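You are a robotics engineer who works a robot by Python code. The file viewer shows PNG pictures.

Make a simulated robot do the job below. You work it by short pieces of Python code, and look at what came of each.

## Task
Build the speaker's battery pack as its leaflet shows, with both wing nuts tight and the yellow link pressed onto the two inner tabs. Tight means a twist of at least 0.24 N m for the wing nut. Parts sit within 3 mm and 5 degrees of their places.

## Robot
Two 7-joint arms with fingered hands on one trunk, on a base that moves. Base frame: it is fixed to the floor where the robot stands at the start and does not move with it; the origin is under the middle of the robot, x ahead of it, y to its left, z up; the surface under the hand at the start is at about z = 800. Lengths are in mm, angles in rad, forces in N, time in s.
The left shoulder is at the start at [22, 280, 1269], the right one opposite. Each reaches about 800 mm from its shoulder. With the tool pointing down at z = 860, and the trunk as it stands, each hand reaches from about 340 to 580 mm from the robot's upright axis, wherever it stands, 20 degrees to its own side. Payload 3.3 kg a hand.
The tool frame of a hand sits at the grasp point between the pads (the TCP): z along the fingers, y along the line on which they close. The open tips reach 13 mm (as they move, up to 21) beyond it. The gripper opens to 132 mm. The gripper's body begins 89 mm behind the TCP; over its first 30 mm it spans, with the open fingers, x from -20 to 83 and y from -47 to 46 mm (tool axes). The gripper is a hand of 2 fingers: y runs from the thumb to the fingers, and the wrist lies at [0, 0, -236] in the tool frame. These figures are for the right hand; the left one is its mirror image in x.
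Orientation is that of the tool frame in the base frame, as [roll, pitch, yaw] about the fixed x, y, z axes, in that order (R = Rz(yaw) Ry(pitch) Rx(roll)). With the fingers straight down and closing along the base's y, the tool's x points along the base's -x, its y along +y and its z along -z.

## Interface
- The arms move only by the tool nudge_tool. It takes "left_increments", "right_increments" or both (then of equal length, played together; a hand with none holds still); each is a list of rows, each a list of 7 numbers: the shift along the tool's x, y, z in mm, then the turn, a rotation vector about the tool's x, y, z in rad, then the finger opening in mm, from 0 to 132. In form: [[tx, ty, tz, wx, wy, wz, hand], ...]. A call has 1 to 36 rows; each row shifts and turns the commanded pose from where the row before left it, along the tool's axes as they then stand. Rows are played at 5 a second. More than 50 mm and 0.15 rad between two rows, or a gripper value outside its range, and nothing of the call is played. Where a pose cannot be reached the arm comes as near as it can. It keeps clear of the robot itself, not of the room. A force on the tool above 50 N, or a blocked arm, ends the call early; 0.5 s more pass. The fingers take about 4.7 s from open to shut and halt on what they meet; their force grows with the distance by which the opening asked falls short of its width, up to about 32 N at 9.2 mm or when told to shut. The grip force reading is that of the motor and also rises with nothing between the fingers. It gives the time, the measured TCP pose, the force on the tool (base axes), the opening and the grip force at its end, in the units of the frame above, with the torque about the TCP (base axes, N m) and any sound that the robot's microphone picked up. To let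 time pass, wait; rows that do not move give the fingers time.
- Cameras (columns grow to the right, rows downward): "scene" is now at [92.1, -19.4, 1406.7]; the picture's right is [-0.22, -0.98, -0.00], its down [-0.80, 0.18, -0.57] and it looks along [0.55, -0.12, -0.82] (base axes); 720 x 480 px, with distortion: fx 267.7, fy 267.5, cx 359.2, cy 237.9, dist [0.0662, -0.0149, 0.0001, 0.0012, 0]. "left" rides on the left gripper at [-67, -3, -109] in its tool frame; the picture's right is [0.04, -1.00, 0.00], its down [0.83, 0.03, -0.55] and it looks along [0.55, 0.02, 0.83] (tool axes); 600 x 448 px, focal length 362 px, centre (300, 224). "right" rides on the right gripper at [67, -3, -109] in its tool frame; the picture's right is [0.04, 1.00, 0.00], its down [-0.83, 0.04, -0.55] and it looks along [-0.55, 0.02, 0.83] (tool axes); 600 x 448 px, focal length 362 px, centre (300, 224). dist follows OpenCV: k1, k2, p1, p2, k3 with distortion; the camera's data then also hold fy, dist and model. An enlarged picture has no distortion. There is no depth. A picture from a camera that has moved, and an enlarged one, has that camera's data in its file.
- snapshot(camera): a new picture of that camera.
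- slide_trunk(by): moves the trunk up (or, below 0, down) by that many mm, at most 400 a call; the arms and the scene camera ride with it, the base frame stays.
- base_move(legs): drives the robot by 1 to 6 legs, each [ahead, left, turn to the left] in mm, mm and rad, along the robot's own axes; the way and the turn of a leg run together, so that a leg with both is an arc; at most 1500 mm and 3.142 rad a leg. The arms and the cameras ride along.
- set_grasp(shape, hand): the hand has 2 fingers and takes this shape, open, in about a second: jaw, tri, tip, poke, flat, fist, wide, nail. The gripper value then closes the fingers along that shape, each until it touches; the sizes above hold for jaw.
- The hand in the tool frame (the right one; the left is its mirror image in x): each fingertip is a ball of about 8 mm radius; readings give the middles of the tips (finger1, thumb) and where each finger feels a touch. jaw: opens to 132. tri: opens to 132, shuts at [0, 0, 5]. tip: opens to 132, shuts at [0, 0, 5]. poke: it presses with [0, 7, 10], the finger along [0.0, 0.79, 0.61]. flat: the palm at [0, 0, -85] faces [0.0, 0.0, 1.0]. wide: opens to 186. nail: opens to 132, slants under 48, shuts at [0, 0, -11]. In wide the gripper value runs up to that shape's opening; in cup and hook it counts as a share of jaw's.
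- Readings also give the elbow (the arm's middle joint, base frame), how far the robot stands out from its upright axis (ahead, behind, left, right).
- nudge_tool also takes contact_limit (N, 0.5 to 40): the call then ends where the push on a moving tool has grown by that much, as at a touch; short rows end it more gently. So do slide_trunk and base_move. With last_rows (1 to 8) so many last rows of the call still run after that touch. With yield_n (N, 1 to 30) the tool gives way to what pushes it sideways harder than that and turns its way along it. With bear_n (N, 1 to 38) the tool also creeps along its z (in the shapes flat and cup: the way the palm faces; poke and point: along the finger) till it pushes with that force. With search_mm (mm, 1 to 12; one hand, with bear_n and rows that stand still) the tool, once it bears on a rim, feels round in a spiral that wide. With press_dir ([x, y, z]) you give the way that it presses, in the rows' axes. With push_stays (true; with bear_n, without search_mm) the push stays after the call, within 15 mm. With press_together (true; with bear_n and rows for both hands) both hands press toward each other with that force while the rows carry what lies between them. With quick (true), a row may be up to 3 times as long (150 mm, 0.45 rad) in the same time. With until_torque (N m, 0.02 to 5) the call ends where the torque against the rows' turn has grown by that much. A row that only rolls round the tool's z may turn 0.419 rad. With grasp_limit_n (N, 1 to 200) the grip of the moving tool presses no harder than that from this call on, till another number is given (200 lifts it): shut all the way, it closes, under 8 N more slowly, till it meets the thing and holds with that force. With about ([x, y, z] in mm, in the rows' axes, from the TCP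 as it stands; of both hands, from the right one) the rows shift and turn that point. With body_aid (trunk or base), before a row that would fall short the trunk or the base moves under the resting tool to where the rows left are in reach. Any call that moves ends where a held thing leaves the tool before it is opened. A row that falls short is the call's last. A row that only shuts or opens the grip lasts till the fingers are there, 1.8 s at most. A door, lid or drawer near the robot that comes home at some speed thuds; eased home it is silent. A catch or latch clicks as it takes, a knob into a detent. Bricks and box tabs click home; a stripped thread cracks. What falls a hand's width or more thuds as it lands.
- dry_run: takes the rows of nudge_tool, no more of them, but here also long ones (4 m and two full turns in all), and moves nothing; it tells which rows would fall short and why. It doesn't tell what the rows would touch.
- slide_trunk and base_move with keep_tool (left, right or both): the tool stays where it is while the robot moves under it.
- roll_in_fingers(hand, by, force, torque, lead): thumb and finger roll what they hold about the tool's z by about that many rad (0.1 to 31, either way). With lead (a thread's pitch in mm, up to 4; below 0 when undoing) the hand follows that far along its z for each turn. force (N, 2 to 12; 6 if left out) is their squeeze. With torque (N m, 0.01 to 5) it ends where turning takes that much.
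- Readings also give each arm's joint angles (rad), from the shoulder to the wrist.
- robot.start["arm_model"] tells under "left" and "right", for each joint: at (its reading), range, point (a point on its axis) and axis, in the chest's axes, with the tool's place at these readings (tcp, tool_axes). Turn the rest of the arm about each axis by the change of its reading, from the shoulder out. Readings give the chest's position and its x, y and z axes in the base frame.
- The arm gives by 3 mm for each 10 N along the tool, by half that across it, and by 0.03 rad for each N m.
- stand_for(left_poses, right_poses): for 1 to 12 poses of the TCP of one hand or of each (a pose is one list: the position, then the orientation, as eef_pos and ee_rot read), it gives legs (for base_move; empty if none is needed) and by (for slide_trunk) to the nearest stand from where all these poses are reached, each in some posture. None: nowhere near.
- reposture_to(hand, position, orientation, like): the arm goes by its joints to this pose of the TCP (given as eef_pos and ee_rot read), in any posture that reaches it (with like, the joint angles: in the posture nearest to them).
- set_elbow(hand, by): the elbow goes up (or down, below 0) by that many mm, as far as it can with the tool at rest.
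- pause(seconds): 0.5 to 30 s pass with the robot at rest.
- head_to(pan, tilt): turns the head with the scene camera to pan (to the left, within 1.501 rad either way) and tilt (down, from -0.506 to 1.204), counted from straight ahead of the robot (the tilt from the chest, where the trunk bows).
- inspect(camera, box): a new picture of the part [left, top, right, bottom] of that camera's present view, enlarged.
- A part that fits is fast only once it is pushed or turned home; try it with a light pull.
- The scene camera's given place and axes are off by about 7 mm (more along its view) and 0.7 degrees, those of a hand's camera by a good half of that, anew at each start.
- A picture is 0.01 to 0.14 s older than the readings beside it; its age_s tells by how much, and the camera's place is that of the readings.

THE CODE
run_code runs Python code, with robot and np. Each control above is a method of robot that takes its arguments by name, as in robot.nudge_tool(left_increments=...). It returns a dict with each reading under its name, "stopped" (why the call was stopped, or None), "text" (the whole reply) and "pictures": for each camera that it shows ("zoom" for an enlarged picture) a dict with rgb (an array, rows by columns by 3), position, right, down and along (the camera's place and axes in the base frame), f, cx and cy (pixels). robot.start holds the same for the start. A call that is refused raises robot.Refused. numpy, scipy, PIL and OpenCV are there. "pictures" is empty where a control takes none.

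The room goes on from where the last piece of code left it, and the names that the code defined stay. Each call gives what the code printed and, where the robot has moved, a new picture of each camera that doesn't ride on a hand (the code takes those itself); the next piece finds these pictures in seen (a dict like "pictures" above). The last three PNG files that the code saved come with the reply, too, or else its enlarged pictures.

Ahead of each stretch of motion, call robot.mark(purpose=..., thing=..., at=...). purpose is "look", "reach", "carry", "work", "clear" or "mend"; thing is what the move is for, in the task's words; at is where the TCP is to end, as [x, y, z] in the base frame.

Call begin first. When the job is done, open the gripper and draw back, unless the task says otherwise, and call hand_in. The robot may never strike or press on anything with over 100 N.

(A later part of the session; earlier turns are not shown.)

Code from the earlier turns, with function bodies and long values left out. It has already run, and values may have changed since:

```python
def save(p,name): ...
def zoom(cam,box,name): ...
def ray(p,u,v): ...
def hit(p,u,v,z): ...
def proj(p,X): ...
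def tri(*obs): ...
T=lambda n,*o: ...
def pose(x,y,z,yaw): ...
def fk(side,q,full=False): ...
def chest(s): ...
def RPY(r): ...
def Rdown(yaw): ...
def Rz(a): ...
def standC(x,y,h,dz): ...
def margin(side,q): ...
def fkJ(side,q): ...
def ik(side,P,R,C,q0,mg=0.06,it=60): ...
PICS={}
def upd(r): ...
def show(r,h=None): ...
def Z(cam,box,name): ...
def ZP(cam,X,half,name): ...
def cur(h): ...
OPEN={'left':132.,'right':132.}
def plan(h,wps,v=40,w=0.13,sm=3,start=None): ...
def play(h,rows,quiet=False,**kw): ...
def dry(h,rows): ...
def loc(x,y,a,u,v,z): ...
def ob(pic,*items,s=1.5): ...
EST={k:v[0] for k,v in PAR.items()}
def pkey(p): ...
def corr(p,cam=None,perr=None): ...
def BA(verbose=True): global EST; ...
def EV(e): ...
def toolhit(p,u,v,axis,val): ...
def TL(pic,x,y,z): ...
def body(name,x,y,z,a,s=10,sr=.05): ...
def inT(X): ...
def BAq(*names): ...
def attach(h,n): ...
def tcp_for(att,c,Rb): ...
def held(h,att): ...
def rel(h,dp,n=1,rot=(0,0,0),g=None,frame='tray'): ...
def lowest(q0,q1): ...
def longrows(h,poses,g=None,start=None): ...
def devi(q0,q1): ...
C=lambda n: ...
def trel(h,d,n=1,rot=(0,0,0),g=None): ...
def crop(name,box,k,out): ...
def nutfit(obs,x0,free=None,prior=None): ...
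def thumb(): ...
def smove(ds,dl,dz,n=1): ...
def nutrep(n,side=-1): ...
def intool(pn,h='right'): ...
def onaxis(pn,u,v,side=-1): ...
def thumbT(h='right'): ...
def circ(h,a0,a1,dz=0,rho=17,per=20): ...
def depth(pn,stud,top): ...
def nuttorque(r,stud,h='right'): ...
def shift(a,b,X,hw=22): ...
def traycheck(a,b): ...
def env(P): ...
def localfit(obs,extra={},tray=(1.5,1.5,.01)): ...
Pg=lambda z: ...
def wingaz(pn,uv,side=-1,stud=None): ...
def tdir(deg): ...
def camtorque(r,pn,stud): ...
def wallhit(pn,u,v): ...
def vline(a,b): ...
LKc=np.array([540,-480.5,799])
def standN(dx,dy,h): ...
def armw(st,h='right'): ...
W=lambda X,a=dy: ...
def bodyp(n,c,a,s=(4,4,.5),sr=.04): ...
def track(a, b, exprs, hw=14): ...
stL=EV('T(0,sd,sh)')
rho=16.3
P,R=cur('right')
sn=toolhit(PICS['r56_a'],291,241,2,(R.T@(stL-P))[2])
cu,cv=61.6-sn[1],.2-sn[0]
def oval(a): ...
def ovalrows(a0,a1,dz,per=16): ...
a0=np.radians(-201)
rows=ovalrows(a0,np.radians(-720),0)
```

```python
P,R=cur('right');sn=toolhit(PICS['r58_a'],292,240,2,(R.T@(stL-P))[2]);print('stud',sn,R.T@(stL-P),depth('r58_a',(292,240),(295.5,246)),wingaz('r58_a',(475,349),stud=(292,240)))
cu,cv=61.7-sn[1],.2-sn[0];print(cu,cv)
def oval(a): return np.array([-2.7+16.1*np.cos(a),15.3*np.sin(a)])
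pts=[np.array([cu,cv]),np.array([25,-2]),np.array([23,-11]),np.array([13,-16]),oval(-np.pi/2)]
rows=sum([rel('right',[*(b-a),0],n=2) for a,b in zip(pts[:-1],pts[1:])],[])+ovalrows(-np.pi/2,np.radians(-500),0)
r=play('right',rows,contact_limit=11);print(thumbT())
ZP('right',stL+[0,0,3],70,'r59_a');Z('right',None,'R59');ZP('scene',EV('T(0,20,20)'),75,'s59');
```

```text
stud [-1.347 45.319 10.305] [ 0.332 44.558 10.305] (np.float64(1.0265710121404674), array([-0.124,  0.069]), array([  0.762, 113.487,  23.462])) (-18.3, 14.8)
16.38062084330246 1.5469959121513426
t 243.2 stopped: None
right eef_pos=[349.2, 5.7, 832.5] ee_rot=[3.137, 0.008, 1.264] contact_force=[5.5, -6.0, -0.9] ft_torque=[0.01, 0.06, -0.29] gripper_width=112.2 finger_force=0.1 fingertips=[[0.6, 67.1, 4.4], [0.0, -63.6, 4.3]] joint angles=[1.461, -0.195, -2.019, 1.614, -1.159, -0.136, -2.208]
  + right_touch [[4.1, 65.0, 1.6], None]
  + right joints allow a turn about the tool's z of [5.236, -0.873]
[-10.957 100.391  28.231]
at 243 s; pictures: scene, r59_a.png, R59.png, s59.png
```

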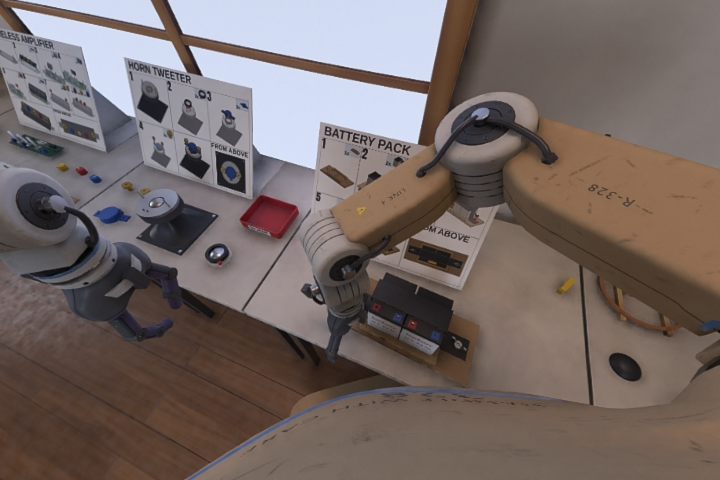

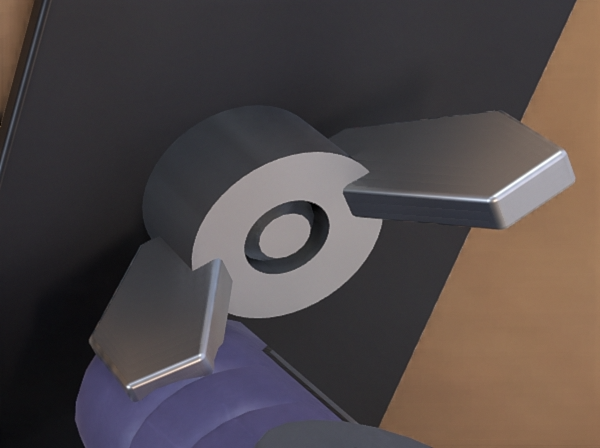

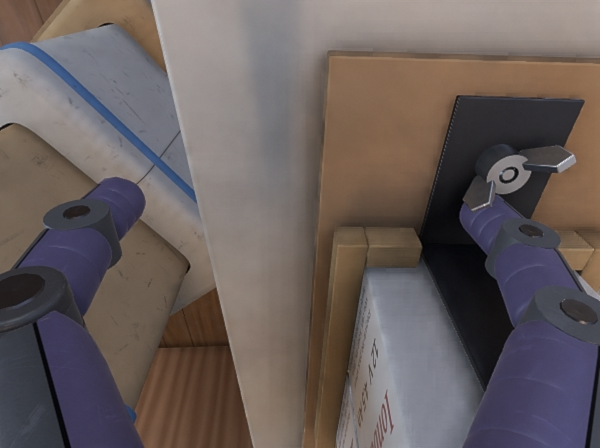

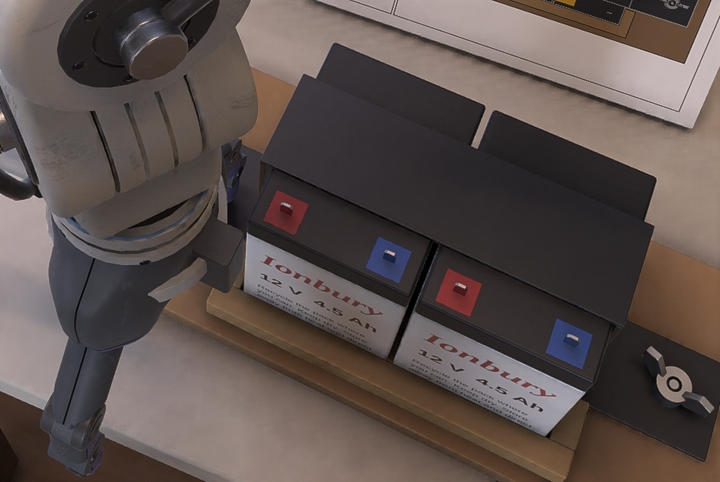

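```python
def camtorque(r,pn,stud,S):
    P,R=cur('right');sn=toolhit(PICS[pn],*stud,2,(R.T@(S-P))[2]);tq=R.T@np.array(r['right_ft_torque']);tc=[t for t in r['right_touch'] if t is not None][0]
    for k in('right_mean force','right_contact_force'):
        if k in r:
            F=R.T@np.array(r[k]);print(k,'F',F,'wrist',round(-(tq+np.cross(-sn,F)/1000)[2],3),'arm',np.array(tc)-sn,'lever',round(-np.cross(np.array(tc)-sn,F)[2]/1000,3))
camtorque(r,'r59_a',(285,235.5),stL);print(wingaz('r59_a',(535,189),stud=(285,235.5)),wingaz('r59_a',(170,378),stud=(285,235.5)),depth('r59_a',(285,235.5),(287,237)))
rows=rel('right',[-2.4,3,-.6],n=3)+rel('right',[-2.2,4,-1.6],n=4)+trel('right',[0,0,0],n=3)
r=play('right',rows,contact_limit=20);print(nuttorque(r,stL))
ZP('right',stL+[0,0,3],70,'r60_a');Z('right',None,'R60');ZP('scene',EV('T(0,20,20)'),75,'s60');traycheck('s59','s60')
```

```text
right_contact_force F [-4.051  7.051  0.965] wrist 0.107 arm [-10.328  -7.862  -8.599] lever 0.105
(37.8, 14.3) (-142.8, 14.0) (np.float64(0.31310393964029326), array([-0.158,  0.174]), array([  0.595, 114.244,  23.462]))
t 245.4 stopped: None
right eef_pos=[347.3, 10.6, 829.8] ee_rot=[3.124, 0.01, 1.247] contact_force=[8.1, -13.7, 4.3] ft_torque=[-0.08, -0.26, -0.77] gripper_width=111.7 finger_force=0.1 fingertips=[[0.4, 64.9, 5.6], [0.0, -63.6, 4.3]] joint angles=[1.454, -0.225, -2.021, 1.574, -1.169, -0.129, -2.194]
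  + left_mean force [0.02, -0.31, 0.02]
  + right_mean force [6.95, -14.36, 3.69]
  + right_touch [[4.5, 63.3, 2.0], None]
  + right joints allow a turn about the tool's z of [5.411, -0.873]
{'F': array([  6.95, -14.36,   3.69]), 'wrist': 0.229, 'arm': array([-12.297,  -7.609,   6.358]), 'lever': 0.226}
leaflet corner [ 0. -0.] 0.99
leaflet mid [ 0. -0.] 0.99
tab R [-0.07  0.13] 0.99
rail R [0.04 0.1 ] 0.98
rail L [-5.07  6.07] 0.67
stud L [ 7.75 -6.98] 0.26
at 245 s; pictures: scene, r60_a.png, R60.png, s60.png
```

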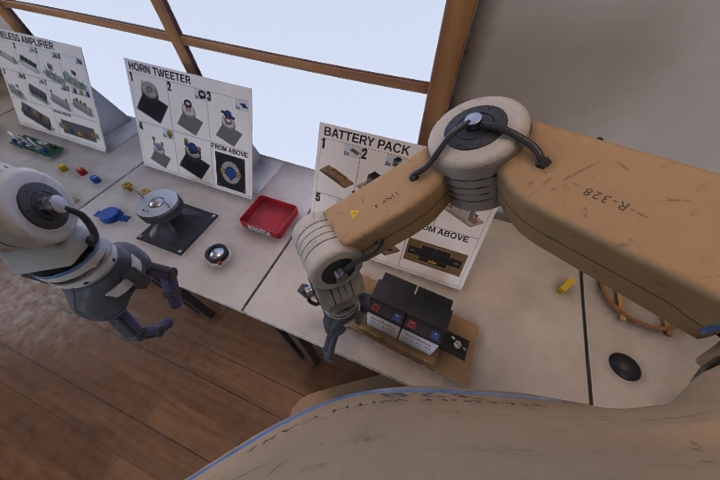

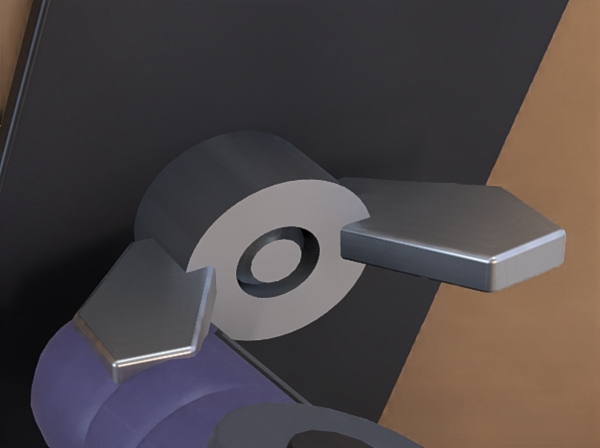

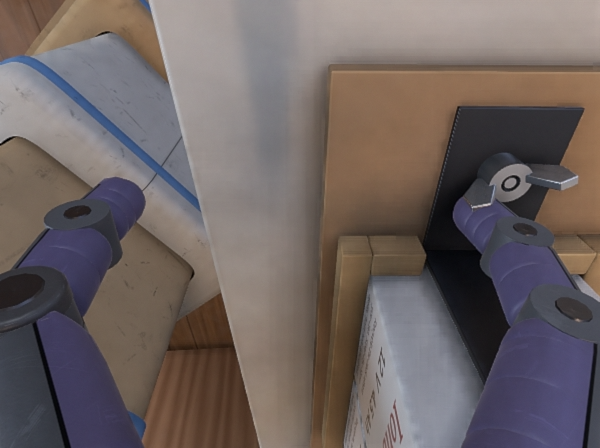

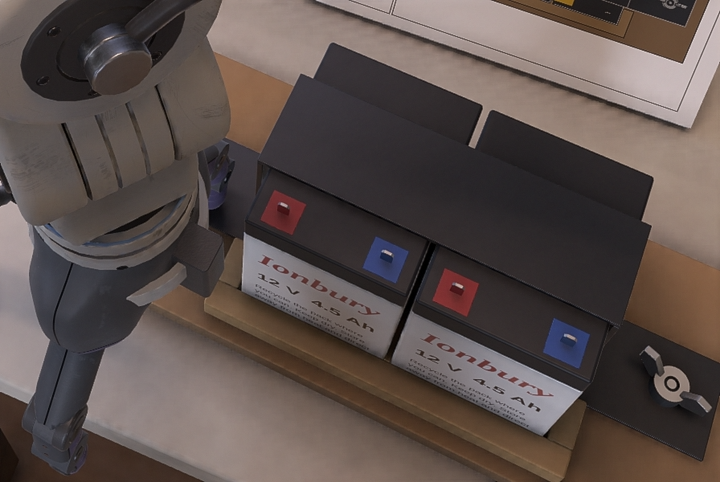

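```python
camtorque(r,'r60_a',(276,261),stL);print(wingaz('r60_a',(530,261),stud=(276,261)))
rows=rel('right',[-2.0,3.6,-1.8],n=4)+trel('right',[0,0,0],n=3)
r=play('right',rows,contact_limit=16);print(nuttorque(r,stL))
ZP('right',stL+[0,0,3],70,'r61_a');Z('right',None,'R61');ZP('scene',EV('T(0,20,20)'),75,'s61');traycheck('s59','s61')
```

```text
right_mean force F [-11.439  11.219  -3.379] wrist 0.2 arm [ -4.563 -12.887  -6.49 ] lever 0.199
right_contact_force F [-10.453  12.11   -3.983] wrist 0.133 arm [ -4.563 -12.887  -6.49 ] lever 0.19
(19.7, 14.6)
t 247.3 stopped: None
right eef_pos=[339.9, 20.9, 829.4] ee_rot=[3.14, 0.006, 1.273] contact_force=[-3.0, 0.2, -0.1] ft_torque=[0.02, -0.02, -0.01] gripper_width=107.8 finger_force=0.0 fingertips=[[-1.1, 59.0, 7.2], [0.0, -63.6, 4.3]] joint angles=[1.449, -0.244, -2.023, 1.545, -1.148, -0.119, -2.231]
  + left_mean force [0.06, -0.01, -0.09]
  + right_mean force [-1.1, -0.24, 0.03]
  + right_touch [[-1.8, 68.8, -3.0], None]
  + right joints allow a turn about the tool's z of [5.411, -0.698]
{'F': array([-1.1 , -0.24,  0.03]), 'wrist': 0.035, 'arm': array([-17.011,  -4.546,  10.01 ]), 'lever': 0.005}
leaflet corner [ 0.15 -0.06] 0.99
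leaflet mid [ 0.09 -0.19] 0.97
tab R [ 0.18 -0.02] 0.99
rail R [0.15 0.05] 0.81
rail L [-9.06  5.6 ] 0.3
stud L [ -5.25 -12.44] 0.46
at 247 s; pictures: scene, r61_a.png, R61.png, s61.png
```

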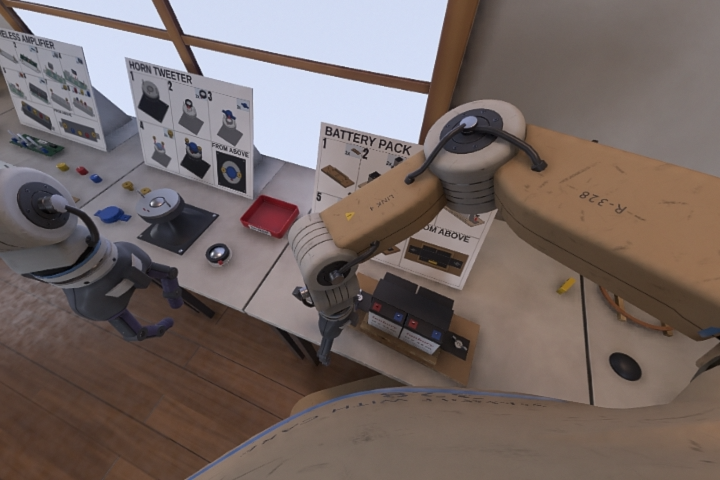

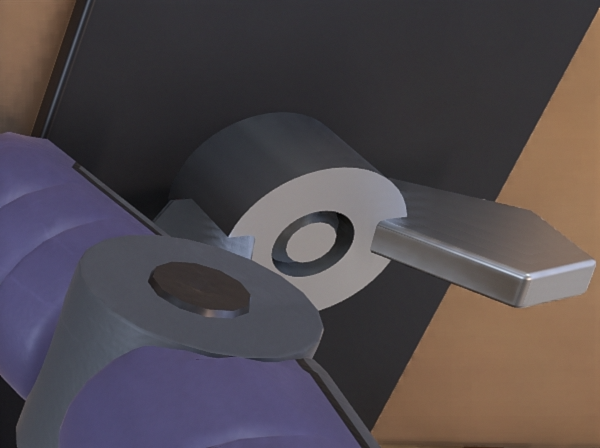

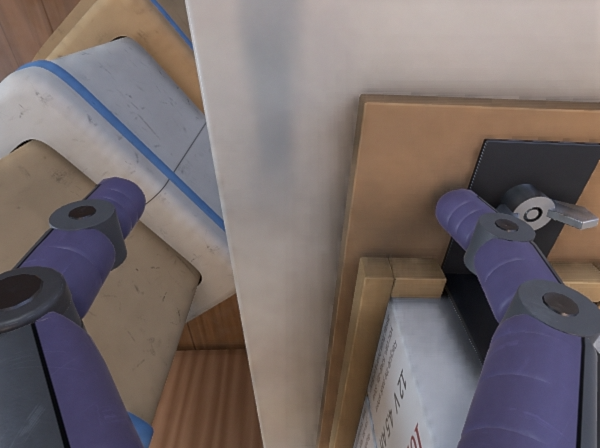

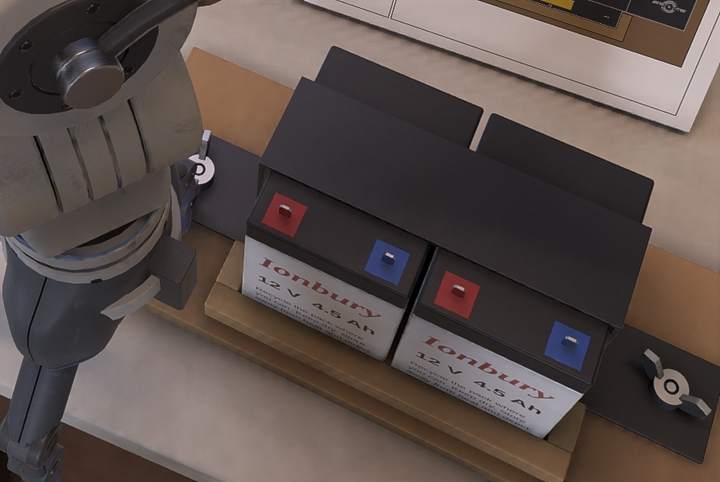

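```python
P,R=cur('right');sn=toolhit(PICS['r61_a'],312,242.5,2,(R.T@(stL-P))[2]);print(sn,R.T@(stL-P),wingaz('r61_a',(557,283),stud=(312,242.5)),wingaz('s61',(206.5,136),stud=(199.5,170)))
print('stud tri',R.T@(tri((C('r61_a'),312,242.5),(C('s61'),199.5,170))[0]-P))
crop('s61',(160,110,260,230),5,'c.png')
```

```text
[ 0.756 86.313  7.009] [ 2.85  85.783  7.009] (10.3, 14.3) (11.8, 13.9)
stud tri [ 0.637 85.324  6.931]
at 247 s; pictures: c.png
```

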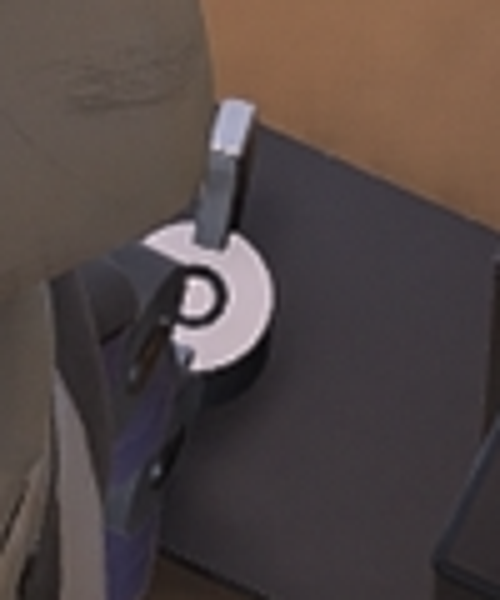

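```python
robot.mark(purpose='work',thing='far wing nut',at=list(EV('T(-49,sd+4,30)')))
pts=[np.array([-24,-.4,0]),np.array([-25,6,1]),np.array([-17,17,2]),np.array([-1,20,2]),np.array([10.7,14.3,2])]
rows=sum([rel('right',b-a,n=n) for a,b,n in zip(pts[:-1],pts[1:],(1,1,2,2))],[])+rel('right',[.9,-5,0],n=2)+rel('right',[.5,-8.5,-1.5],n=6)+trel('right',[0,0,0],n=3)
r=play('right',rows);print(nuttorque(r,stL))
ZP('right',stL+[0,0,3],70,'r62_a');Z('right',None,'R62');ZP('scene',EV('T(0,20,20)'),75,'s62');traycheck('s59','s62')
```

```text
t 251.2 stopped: None
right eef_pos=[378.1, 17.9, 831.0] ee_rot=[3.138, -0.005, 1.302] contact_force=[4.1, 15.1, 1.6] ft_torque=[-0.01, -0.17, 0.98] gripper_width=111.1 finger_force=0.1 fingertips=[[-0.5, 62.7, 5.9], [0.0, -63.6, 4.3]] joint angles=[1.48, -0.173, -2.042, 1.524, -1.108, -0.091, -2.353]
  + left_mean force [-0.11, 0.15, 0.07]
  + right_mean force [3.29, 14.44, 1.3]
  + right_touch [[-5.3, 64.5, 0.2], None]
  + right joints allow a turn about the tool's z of [5.411, -0.873]
{'F': array([ 3.29, 14.44,  1.3 ]), 'wrist': 0.271, 'arm': array([16.237,  2.062,  8.495]), 'lever': 0.242}
leaflet corner [ 0. -0.] 1.0
leaflet mid [0.11 0.04] 0.99
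tab R [ 0.13 -0.27] 0.99
rail R [ 0.04 -0.08] 0.97
rail L [ 0.24 -0.08] 0.62
stud L [ -4.71 -13.  ] 0.48
at 251 s; pictures: scene, r62_a.png, R62.png, s62.png
```

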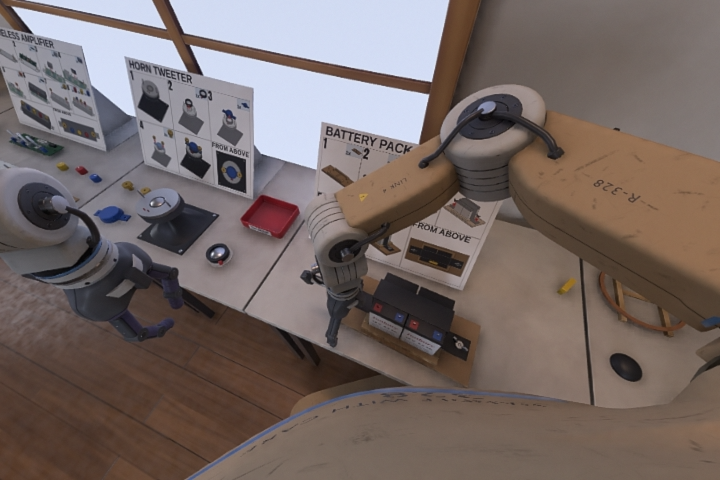

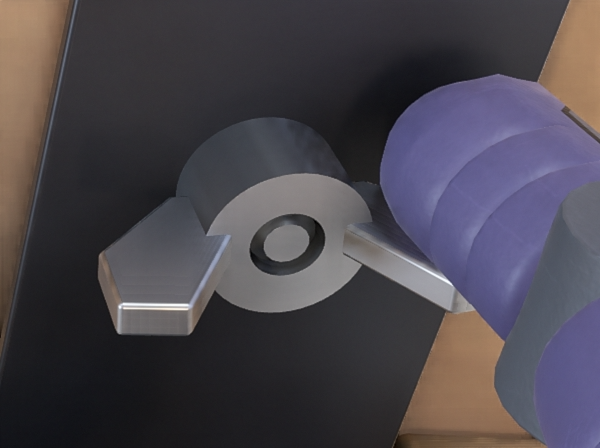

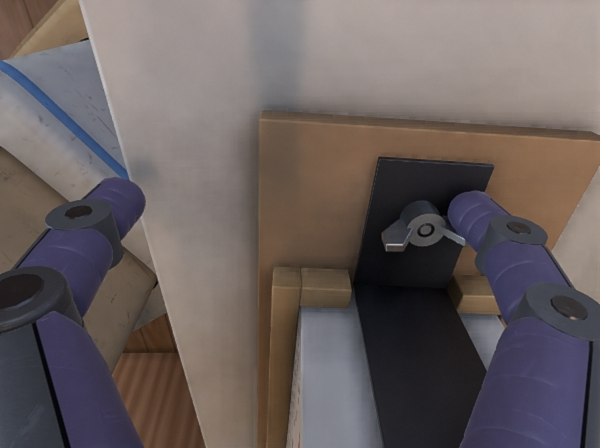

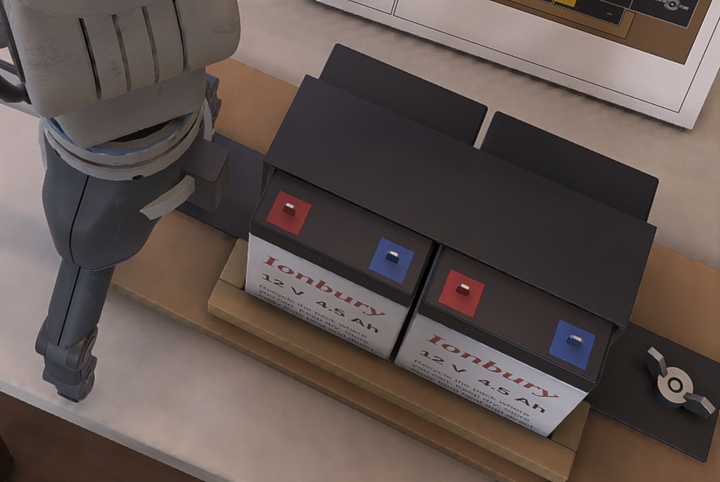

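```python
camtorque(r,'r62_a',(287,242.5),stL);print(wingaz('r62_a',(154,321),stud=(287,242.5)))
rows=rel('right',[-1.6,-3.4,-1.2],n=4)+trel('right',[0,0,0],n=3)
r=play('right',rows);print(nuttorque(r,stL))
ZP('right',stL+[0,0,3],70,'r63_a');Z('right',None,'R63');ZP('scene',EV('T(0,20,20)'),75,'s63');traycheck('s59','s63')
```

```text
right_mean force F [14.802 -0.659 -1.228] wrist 0.265 arm [ 3.643 15.782 -8.428] lever 0.236
right_contact_force F [15.654 -0.052 -1.522] wrist 0.218 arm [ 3.643 15.782 -8.428] lever 0.247
(-169.2, 14.0)
t 252.7 stopped: None
right eef_pos=[377.4, 17.7, 830.7] ee_rot=[3.137, -0.009, 1.315] contact_force=[6.0, 19.2, 1.6] ft_torque=[-0.02, -0.1, 1.27] gripper_width=109.5 finger_force=0.1 fingertips=[[0.1, 62.4, 5.5], [0.0, -63.6, 4.3]] joint angles=[1.48, -0.168, -2.044, 1.543, -1.107, -0.103, -2.353]
  + left_mean force [-0.11, -0.27, 0.33]
  + right_mean force [5.75, 19.27, 1.82]
  + right_touch [[-5.6, 65.2, -0.5], None]
  + right joints allow a turn about the tool's z of [5.411, -0.873]
{'F': array([ 5.75, 19.27,  1.82]), 'wrist': 0.285, 'arm': array([16.375,  2.228,  8.939]), 'lever': 0.33}
leaflet corner [ 0.04 -0.09] 0.99
leaflet mid [ 0.05 -0.1 ] 0.99
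tab R [ 0.09 -0.36] 0.99
rail R [ 0.11 -0.23] 0.87
rail L [ 0.28 -0.16] 0.61
stud L [-1.02  0.68] 0.37
at 253 s; pictures: scene, r63_a.png, R63.png, s63.png
```

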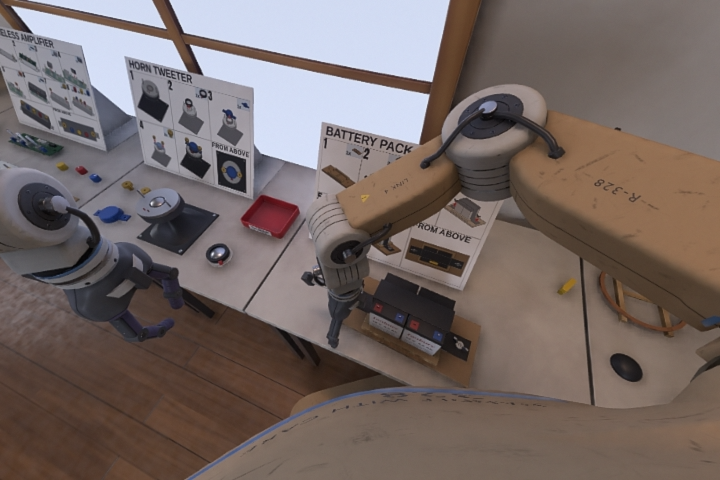

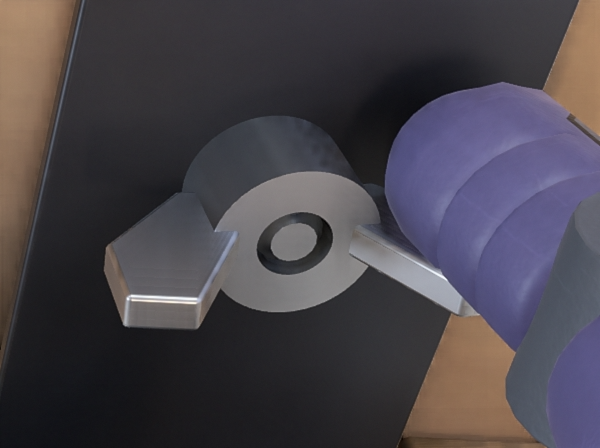

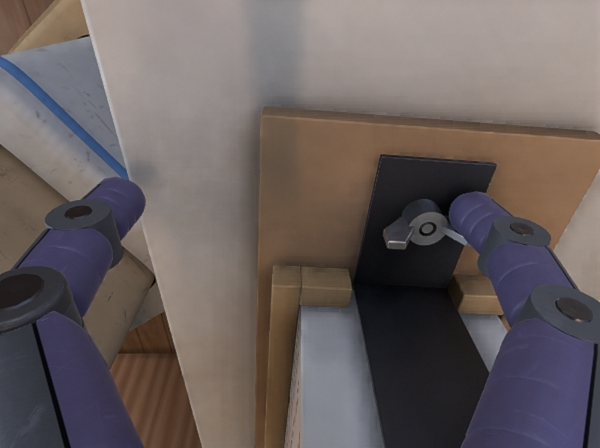

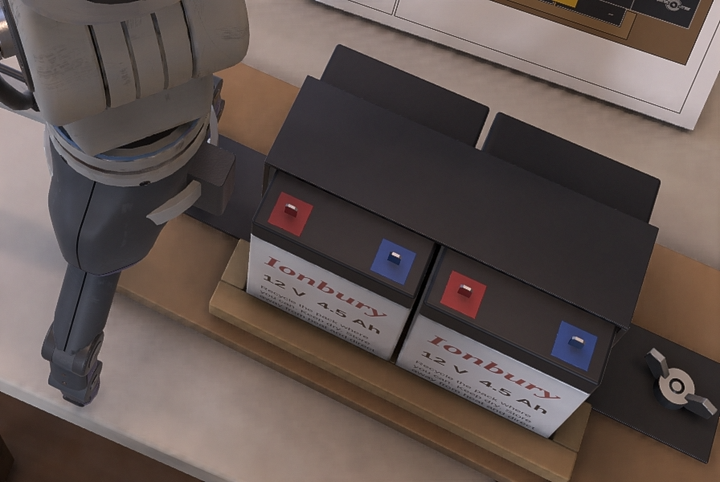

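```python
camtorque(r,'r63_a',(294,242),stL);print(wingaz('r63_a',(162,314),stud=(294,242)))
rows=rel('right',[-.6,-2.2,-1.3],n=2)+trel('right',[0,0,0],n=3)
r=play('right',rows);print(nuttorque(r,stL))
ZP('right',stL+[0,0,3],70,'r64_a');ZP('scene',EV('T(0,20,20)'),75,'s64');traycheck('s59','s64');ZP('scene',LKc+[0,0,10],60,'s64b')
```

```text
right_mean force F [20.113  0.695 -1.636] wrist 0.262 arm [ 3.697 15.363 -8.848] lever 0.306
right_contact_force F [20.107  0.953 -1.415] wrist 0.26 arm [ 3.697 15.363 -8.848] lever 0.305
(-171.4, 14.0)
t 253.8 stopped: None
right eef_pos=[376.5, 16.5, 829.9] ee_rot=[3.133, -0.009, 1.316] contact_force=[6.9, 20.5, 2.7] ft_torque=[-0.1, -0.21, 1.39] gripper_width=110.4 finger_force=0.1 fingertips=[[0.0, 64.5, 4.7], [0.0, -63.6, 4.3]] joint angles=[1.478, -0.169, -2.046, 1.546, -1.108, -0.108, -2.349]
  + left_mean force [0.21, 0.46, -0.02]
  + right_mean force [6.34, 20.05, 3.25]
  + right_touch [[-4.9, 65.6, 0.0], None]
  + right joints allow a turn about the tool's z of [5.411, -0.873]
{'F': array([ 6.34, 20.05,  3.25]), 'wrist': 0.348, 'arm': array([16.238,  1.601,  7.909]), 'lever': 0.341}
leaflet corner [ 0.04 -0.09] 0.99
leaflet mid [ 0.09 -0.19] 0.99
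tab R [ 0.06 -0.44] 0.99
rail R [ 0.11 -0.4 ] 0.83
rail L [ 0.2  -0.41] 0.64
stud L [-2.45 -0.56] 0.37
at 254 s; pictures: scene, r64_a.png, s64.png, s64b.png
```

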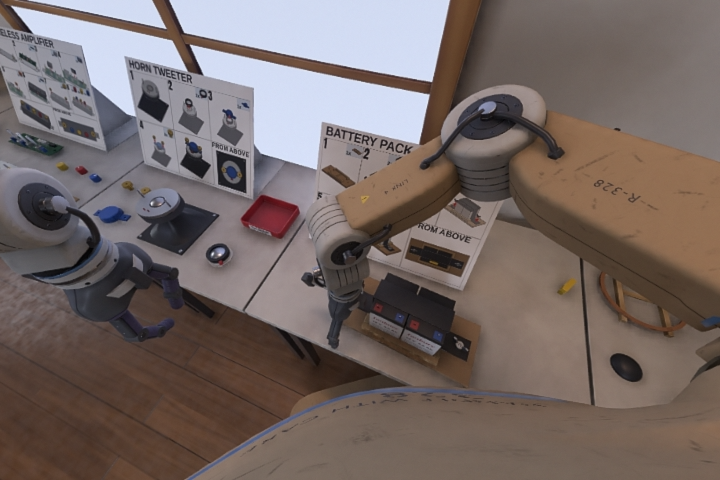

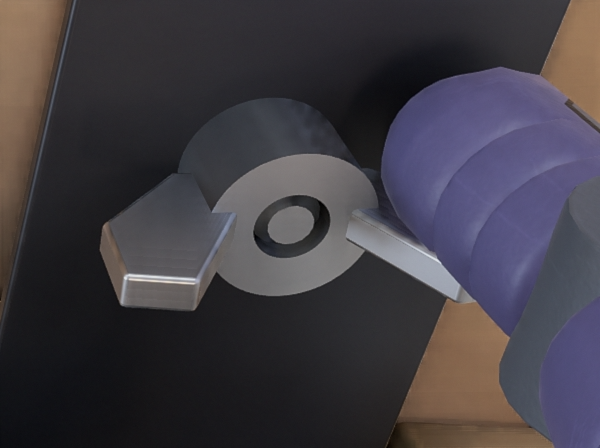

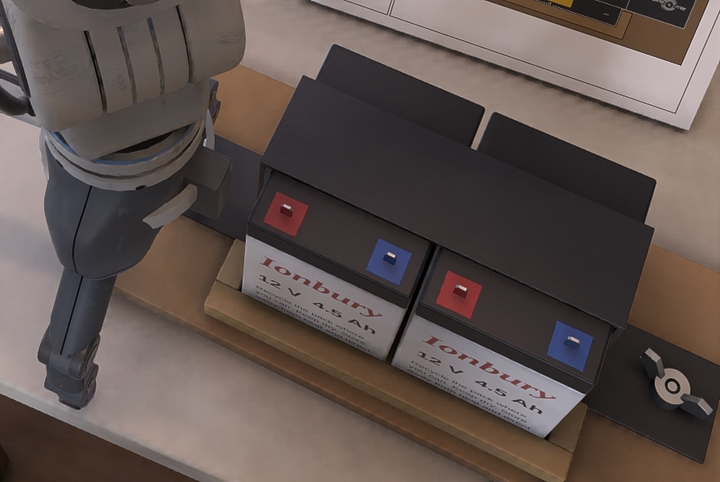

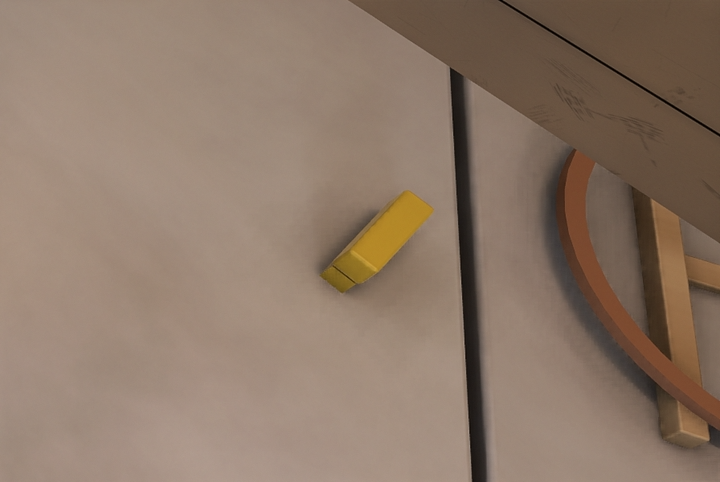

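```python
camtorque(r,'r64_a',(290,224.5),stL);print(wingaz('r64_a',(159,295),stud=(290,224.5)))
P,R=cur('right');F=Rz(EST['ta'])
robot.mark(purpose='clear',thing='far wing nut',at=list(EV('T(-40,122,160)')))
Pc=P+F@np.array([0,-4.5,-1]);Rc=Rdown(1.27)
rows,_=plan('right',[dict(p=Pc+F@np.array([0,15,2]),v=7),dict(p=EV('T(-45,130,75)'),v=22),dict(p=EV('T(-35,120,165)'),v=35,g=124)],start=(Pc,Rc),sm=2)
r=play('right',rows)
Z('right',None,'R65');ZP('right',stL,50,'r65_nut');ZP('right',EV('T(-35,0,120)'),80,'r65_tabs')
robot.mark(purpose='reach',thing='yellow link',at=list(LKc+[0,0,19]))
r=upd(robot.set_grasp(shape='jaw',hand='right'));OPEN['right']=r['right_gripper_width']
Rk=Rdown(-.748)
rows,_=plan('right',[dict(p=[455,-190,965],R=Rdown(.45),g=85),dict(p=[530,-440,900],R=Rk,g=32),dict(p=LKc+[0,0,45],g=24,v=20)],w=.14,v=32)
t=robot.dry_run(right_increments=rows+[[0,0,27,0,0,0,24.]]);print(len(rows),t['text'])
if t['text'].startswith('every'):
    r=play('right',rows+trel('right',[0,0,0],g=24))
Z('right',[200,110,400,260],'r66_a')
```

```text
right_mean force F [21.029  1.108 -3.051] wrist 0.348 arm [ 1.061 16.234 -7.76 ] lever 0.34
right_contact_force F [21.601  1.532 -2.493] wrist 0.317 arm [ 1.061 16.234 -7.76 ] lever 0.349
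(-172.4, 13.8)
t 256.0 stopped: None
right eef_pos=[388.9, 7.0, 963.1] ee_rot=[3.14, 0.002, 1.275] contact_force=[-0.7, 0.1, 1.0] ft_torque=[-0.03, -0.01, 0.01] gripper_width=122.7 finger_force=0.1 fingertips=[[-0.4, 68.9, 4.6], [0.0, -71.2, 4.2]] joint angles=[1.847, -0.084, -1.89, 1.778, -1.187, 0.187, -2.169]
  + right joints allow a turn about the tool's z of [5.236, -0.873]
22 every row is in reach
right fingertips at the last pose, as now bent (base frame): [[489.0, -534.0, 810.0], [591.0, -424.0, 810.0]]
t 262.3 stopped: None
right eef_pos=[539.7, -478.3, 842.7] ee_rot=[3.141, 0.0, -0.755] contact_force=[-1.2, 0.8, -0.1] ft_torque=[-0.01, 0.03, -0.01] gripper_width=22.9 finger_force=0.1 fingertips=[[-0.2, 19.8, 5.4], [0.5, -20.0, 5.8]] joint angles=[1.611, 1.421, -2.157, 1.677, -1.012, -0.052, -1.758]
  + right joints allow a turn about the tool's z of [4.712, -1.222]
at 262 s; pictures: scene, r65_nut.png, r65_tabs.png, r66_a.png
```

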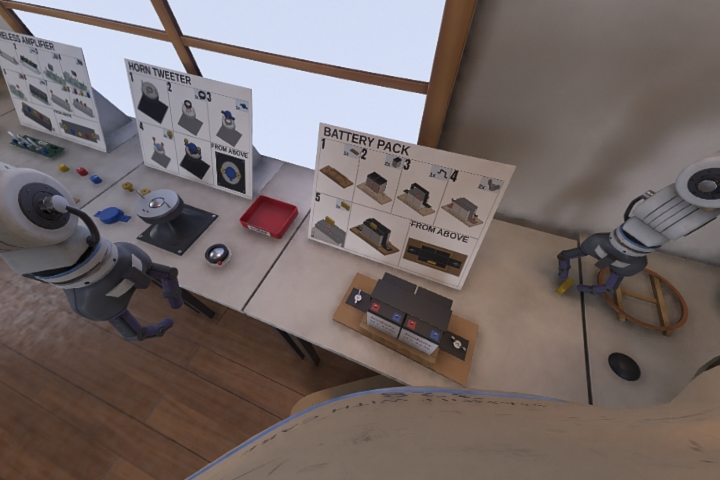

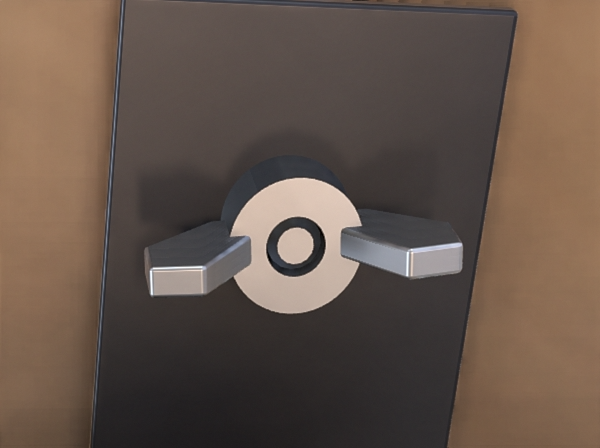

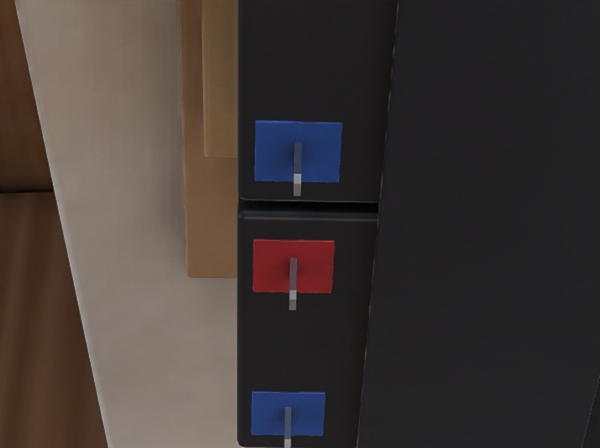

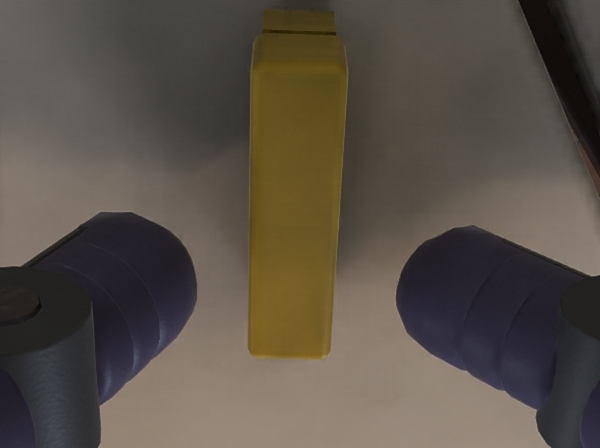

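```python
ZP('scene',EV('T(-10,0,70)'),66,'s66');ZP('scene',LKc+[0,0,20],60,'s66b')
P,R=cur('right');zl=P[2]-(EST['zt']+20.6)
cs_=np.array([toolhit(PICS['r66_a'],*uv,2,zl) for uv in[(251,70),(348,72),(331,359),(247,357)]]);print(cs_,cs_.mean(0))
ax_=(cs_[0]+cs_[1]-cs_[2]-cs_[3])/2;print(np.linalg.norm(ax_),np.arctan2(ax_[1],ax_[0]))
print([toolhit(PICS['r66_a'],*uv,2,P[2]-EST['zt']) for uv in[(264,9),(334,11)]])
```

```text
[[ 21.6    -4.955  23.051]
 [ 21.851   6.958  23.051]
 [-20.926   7.393  23.051]
 [-21.076  -4.754  23.051]] [ 0.362  1.16  23.051]
42.72780612876802 -0.007448615048109042
[array([23.041, -3.908, 43.651]), array([23.175,  5.755, 43.651])]
at 262 s; pictures: s66.png, s66b.png
```

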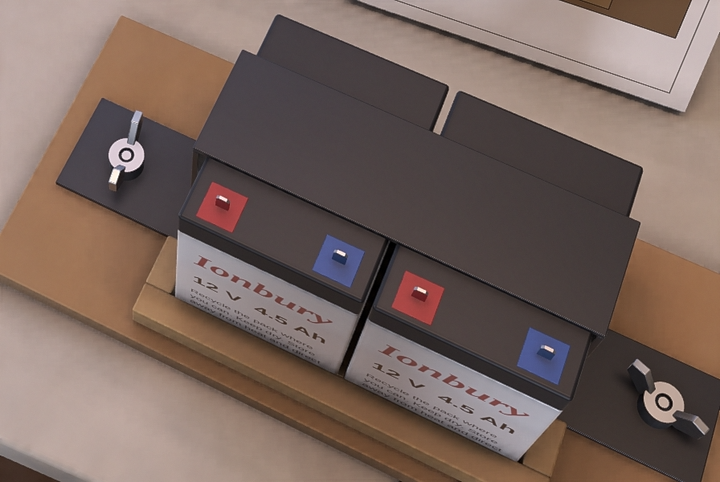

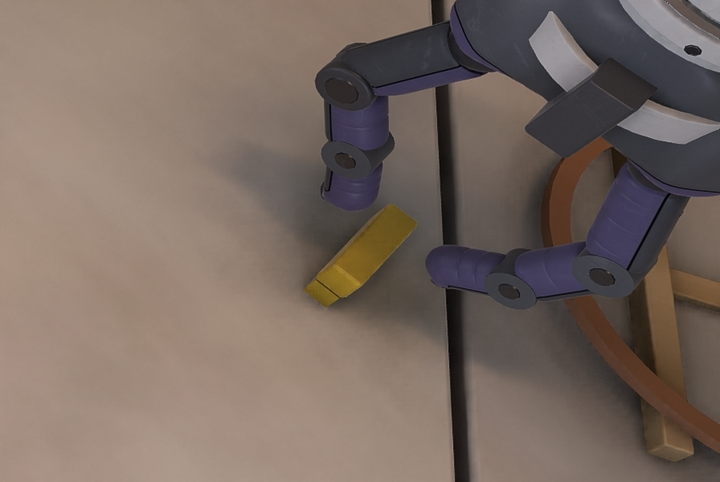

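```python
localfit([('s66','T(0,sd,sh)',126,155,1.2),('s66','T(0,-sd,sh)',664.5,402,1.2),('s66','PB(1,tu,tv,th)',221.5,201,1.2),('s66','PB(1,tu,-tv,th)',339.5,254,1.2),('s66','PB(2,tu,tv,th)',420.5,291,1.2),('s66','PB(2,tu,-tv,th)',548.5,348.5,1.2),('s66','T(bw,bl,bh)',121,16,1.5),
('r65_nut','T(0,sd,sh)',295,245,2.5),('r65_tabs','PB(1,tu,-tv,th)',297,188,1.5),('r65_tabs','PB(2,tu,tv,th)',292.5,304.5,1.5)],extra={'p1u':(0,.7),'p1v':(37,.7),'p1a':(0,.01),'p2u':(0,.7),'p2v':(-37,.7),'p2a':(0,.01)})
t1=EV('PB(1,tu,-tv,th)');t2=EV('PB(2,tu,tv,th)');print(inT(t1),inT(t2));tm=(t1+t2)/2
r=play('right',trel('right',[.3,-.2,24],n=3)+[[0,0,0,0,0,0,0.]],grasp_limit_n=18)
Z('right',[200,110,400,290],'r67_a')
P,R=cur('right');attK=(np.array([.3,1,P[2]-EST['zt']]),Rdown(0).T)
if r.get('right_touch') is not None and all(t is not None for t in r['right_touch']) and r['right_finger_force']>12:
    robot.mark(purpose='carry',thing='yellow link',at=list(tm+[0,0,12]))
    W=lambda X,a=EST['ta']-np.pi/2:dict(zip(('p','R'),tcp_for(attK,X,Rz(a))))
    rows,_=plan('right',[dict(p=P+[0,0,25],v=12),dict(**W([475,-290,935],-1.3)),dict(**W(tm+[10,-25,32]),v=28),dict(**W(tm+[0,0,7]),v=10)],sm=3,v=34)
    t=robot.dry_run(right_increments=rows+[[0,0,20,0,0,0,0.]]);print(len(rows),t['text'])
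    if t['text'].startswith('every'):
        r=play('right',rows+trel('right',[0,0,0],n=2))
Z('right',None,'R68');Z('right',[200,110,400,290],'r68_a');ZP('scene',tm,60,'s68')
```

```text
{'tx': 389.262, 'ty': -112.544, 'ta': -0.292, 'p1u': -0.275, 'p1v': 36.582, 'p1a': 0.007, 'p2u': -0.094, 'p2v': -36.974, 'p2a': 0.003} res [[-0.5, 0.5], [-1.3, -0.2], [-0.2, -0.8], [0.7, -0.3], [0.5, -0.1], [0.6, 0.6], [-0.2, -0.4], [-0.0, 2.7], [-0.6, -0.5], [0.2, -1.7]]
[-35.588  14.16  119.337] [-35.643 -14.928 119.337]
t 264.4 stopped: None
right eef_pos=[539.8, -479.3, 819.0] ee_rot=[3.141, 0.002, -0.753] contact_force=[0.4, 0.2, 0.1] ft_torque=[0.01, 0.01, 0.0] gripper_width=7.9 finger_force=17.6 fingertips=[[-0.2, 11.6, 5.4], [-0.3, -11.2, 4.5]] joint angles=[1.525, 1.372, -2.182, 1.623, -0.904, -0.044, -1.759]
  + right_touch [[0.1, 7.4, 5.3], [-0.2, -5.2, 4.1]]
  + right joints allow a turn about the tool's z of [4.712, -1.222]
23 every row is in reach
right fingertips at the last pose, as now bent (base frame): [[343.0, -100.0, 919.0], [365.0, -106.0, 921.0]]
t 270.1 stopped: None
right eef_pos=[353.7, -104.1, 943.9] ee_rot=[-3.138, 0.005, -1.861] contact_force=[-1.0, 0.0, -0.4] ft_torque=[-0.02, 0.02, 0.0] gripper_width=7.8 finger_force=17.9 fingertips=[[-0.2, 11.6, 5.4], [-0.3, -11.2, 4.5]] joint angles=[1.791, 0.143, -1.897, 2.328, -1.218, -0.054, 1.251]
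  + left_mean force [-0.21, -0.16, 0.06]
  + right_mean force [-0.15, -0.08, -0.22]
  + right_touch [[0.1, 7.1, 5.2], [0.2, -5.0, 3.5]]
  + right joints allow a turn about the tool's z of [1.745, -4.189]
at 270 s; pictures: scene, R68.png, r68_a.png, s68.png
```

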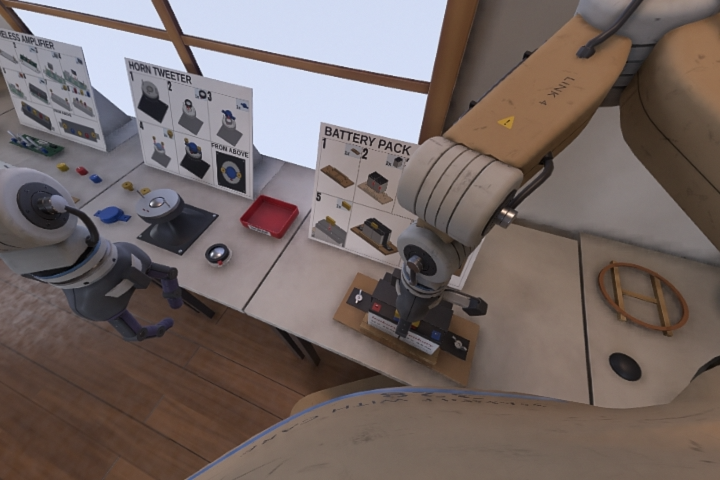

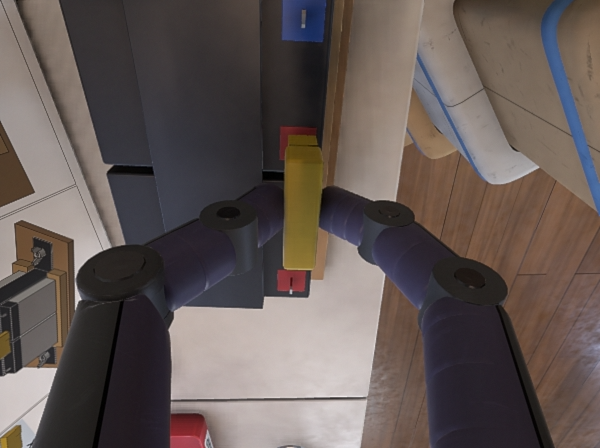

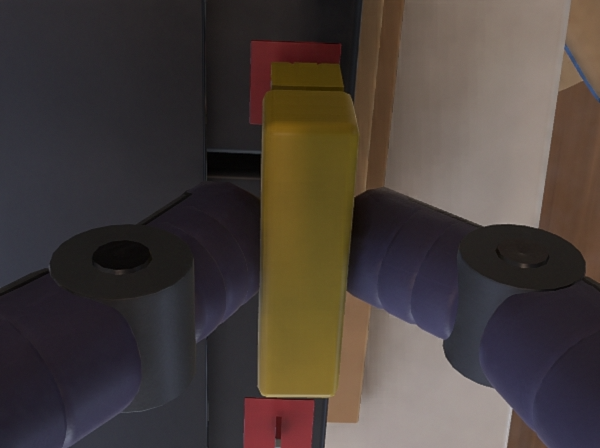

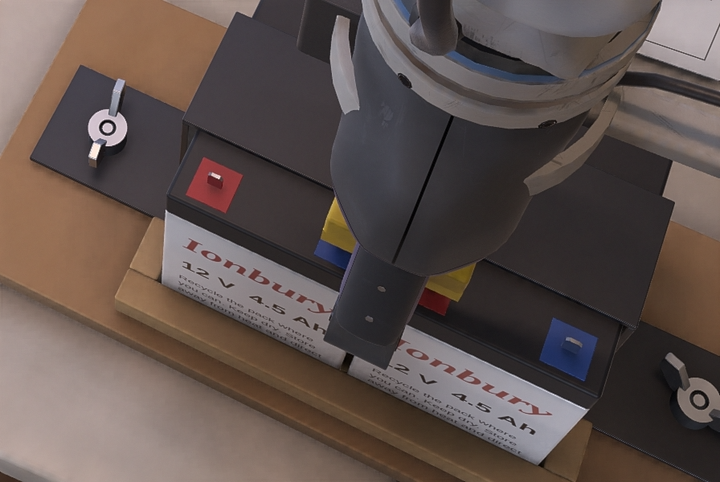

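```python
crop('s68',(305,185,485,325),4,'c.png');Z('right',[250,110,350,185],'r68_b');Z('right',[245,240,345,315],'r68_c')
```

```text
at 270 s; pictures: c.png, r68_b.png, r68_c.png
```

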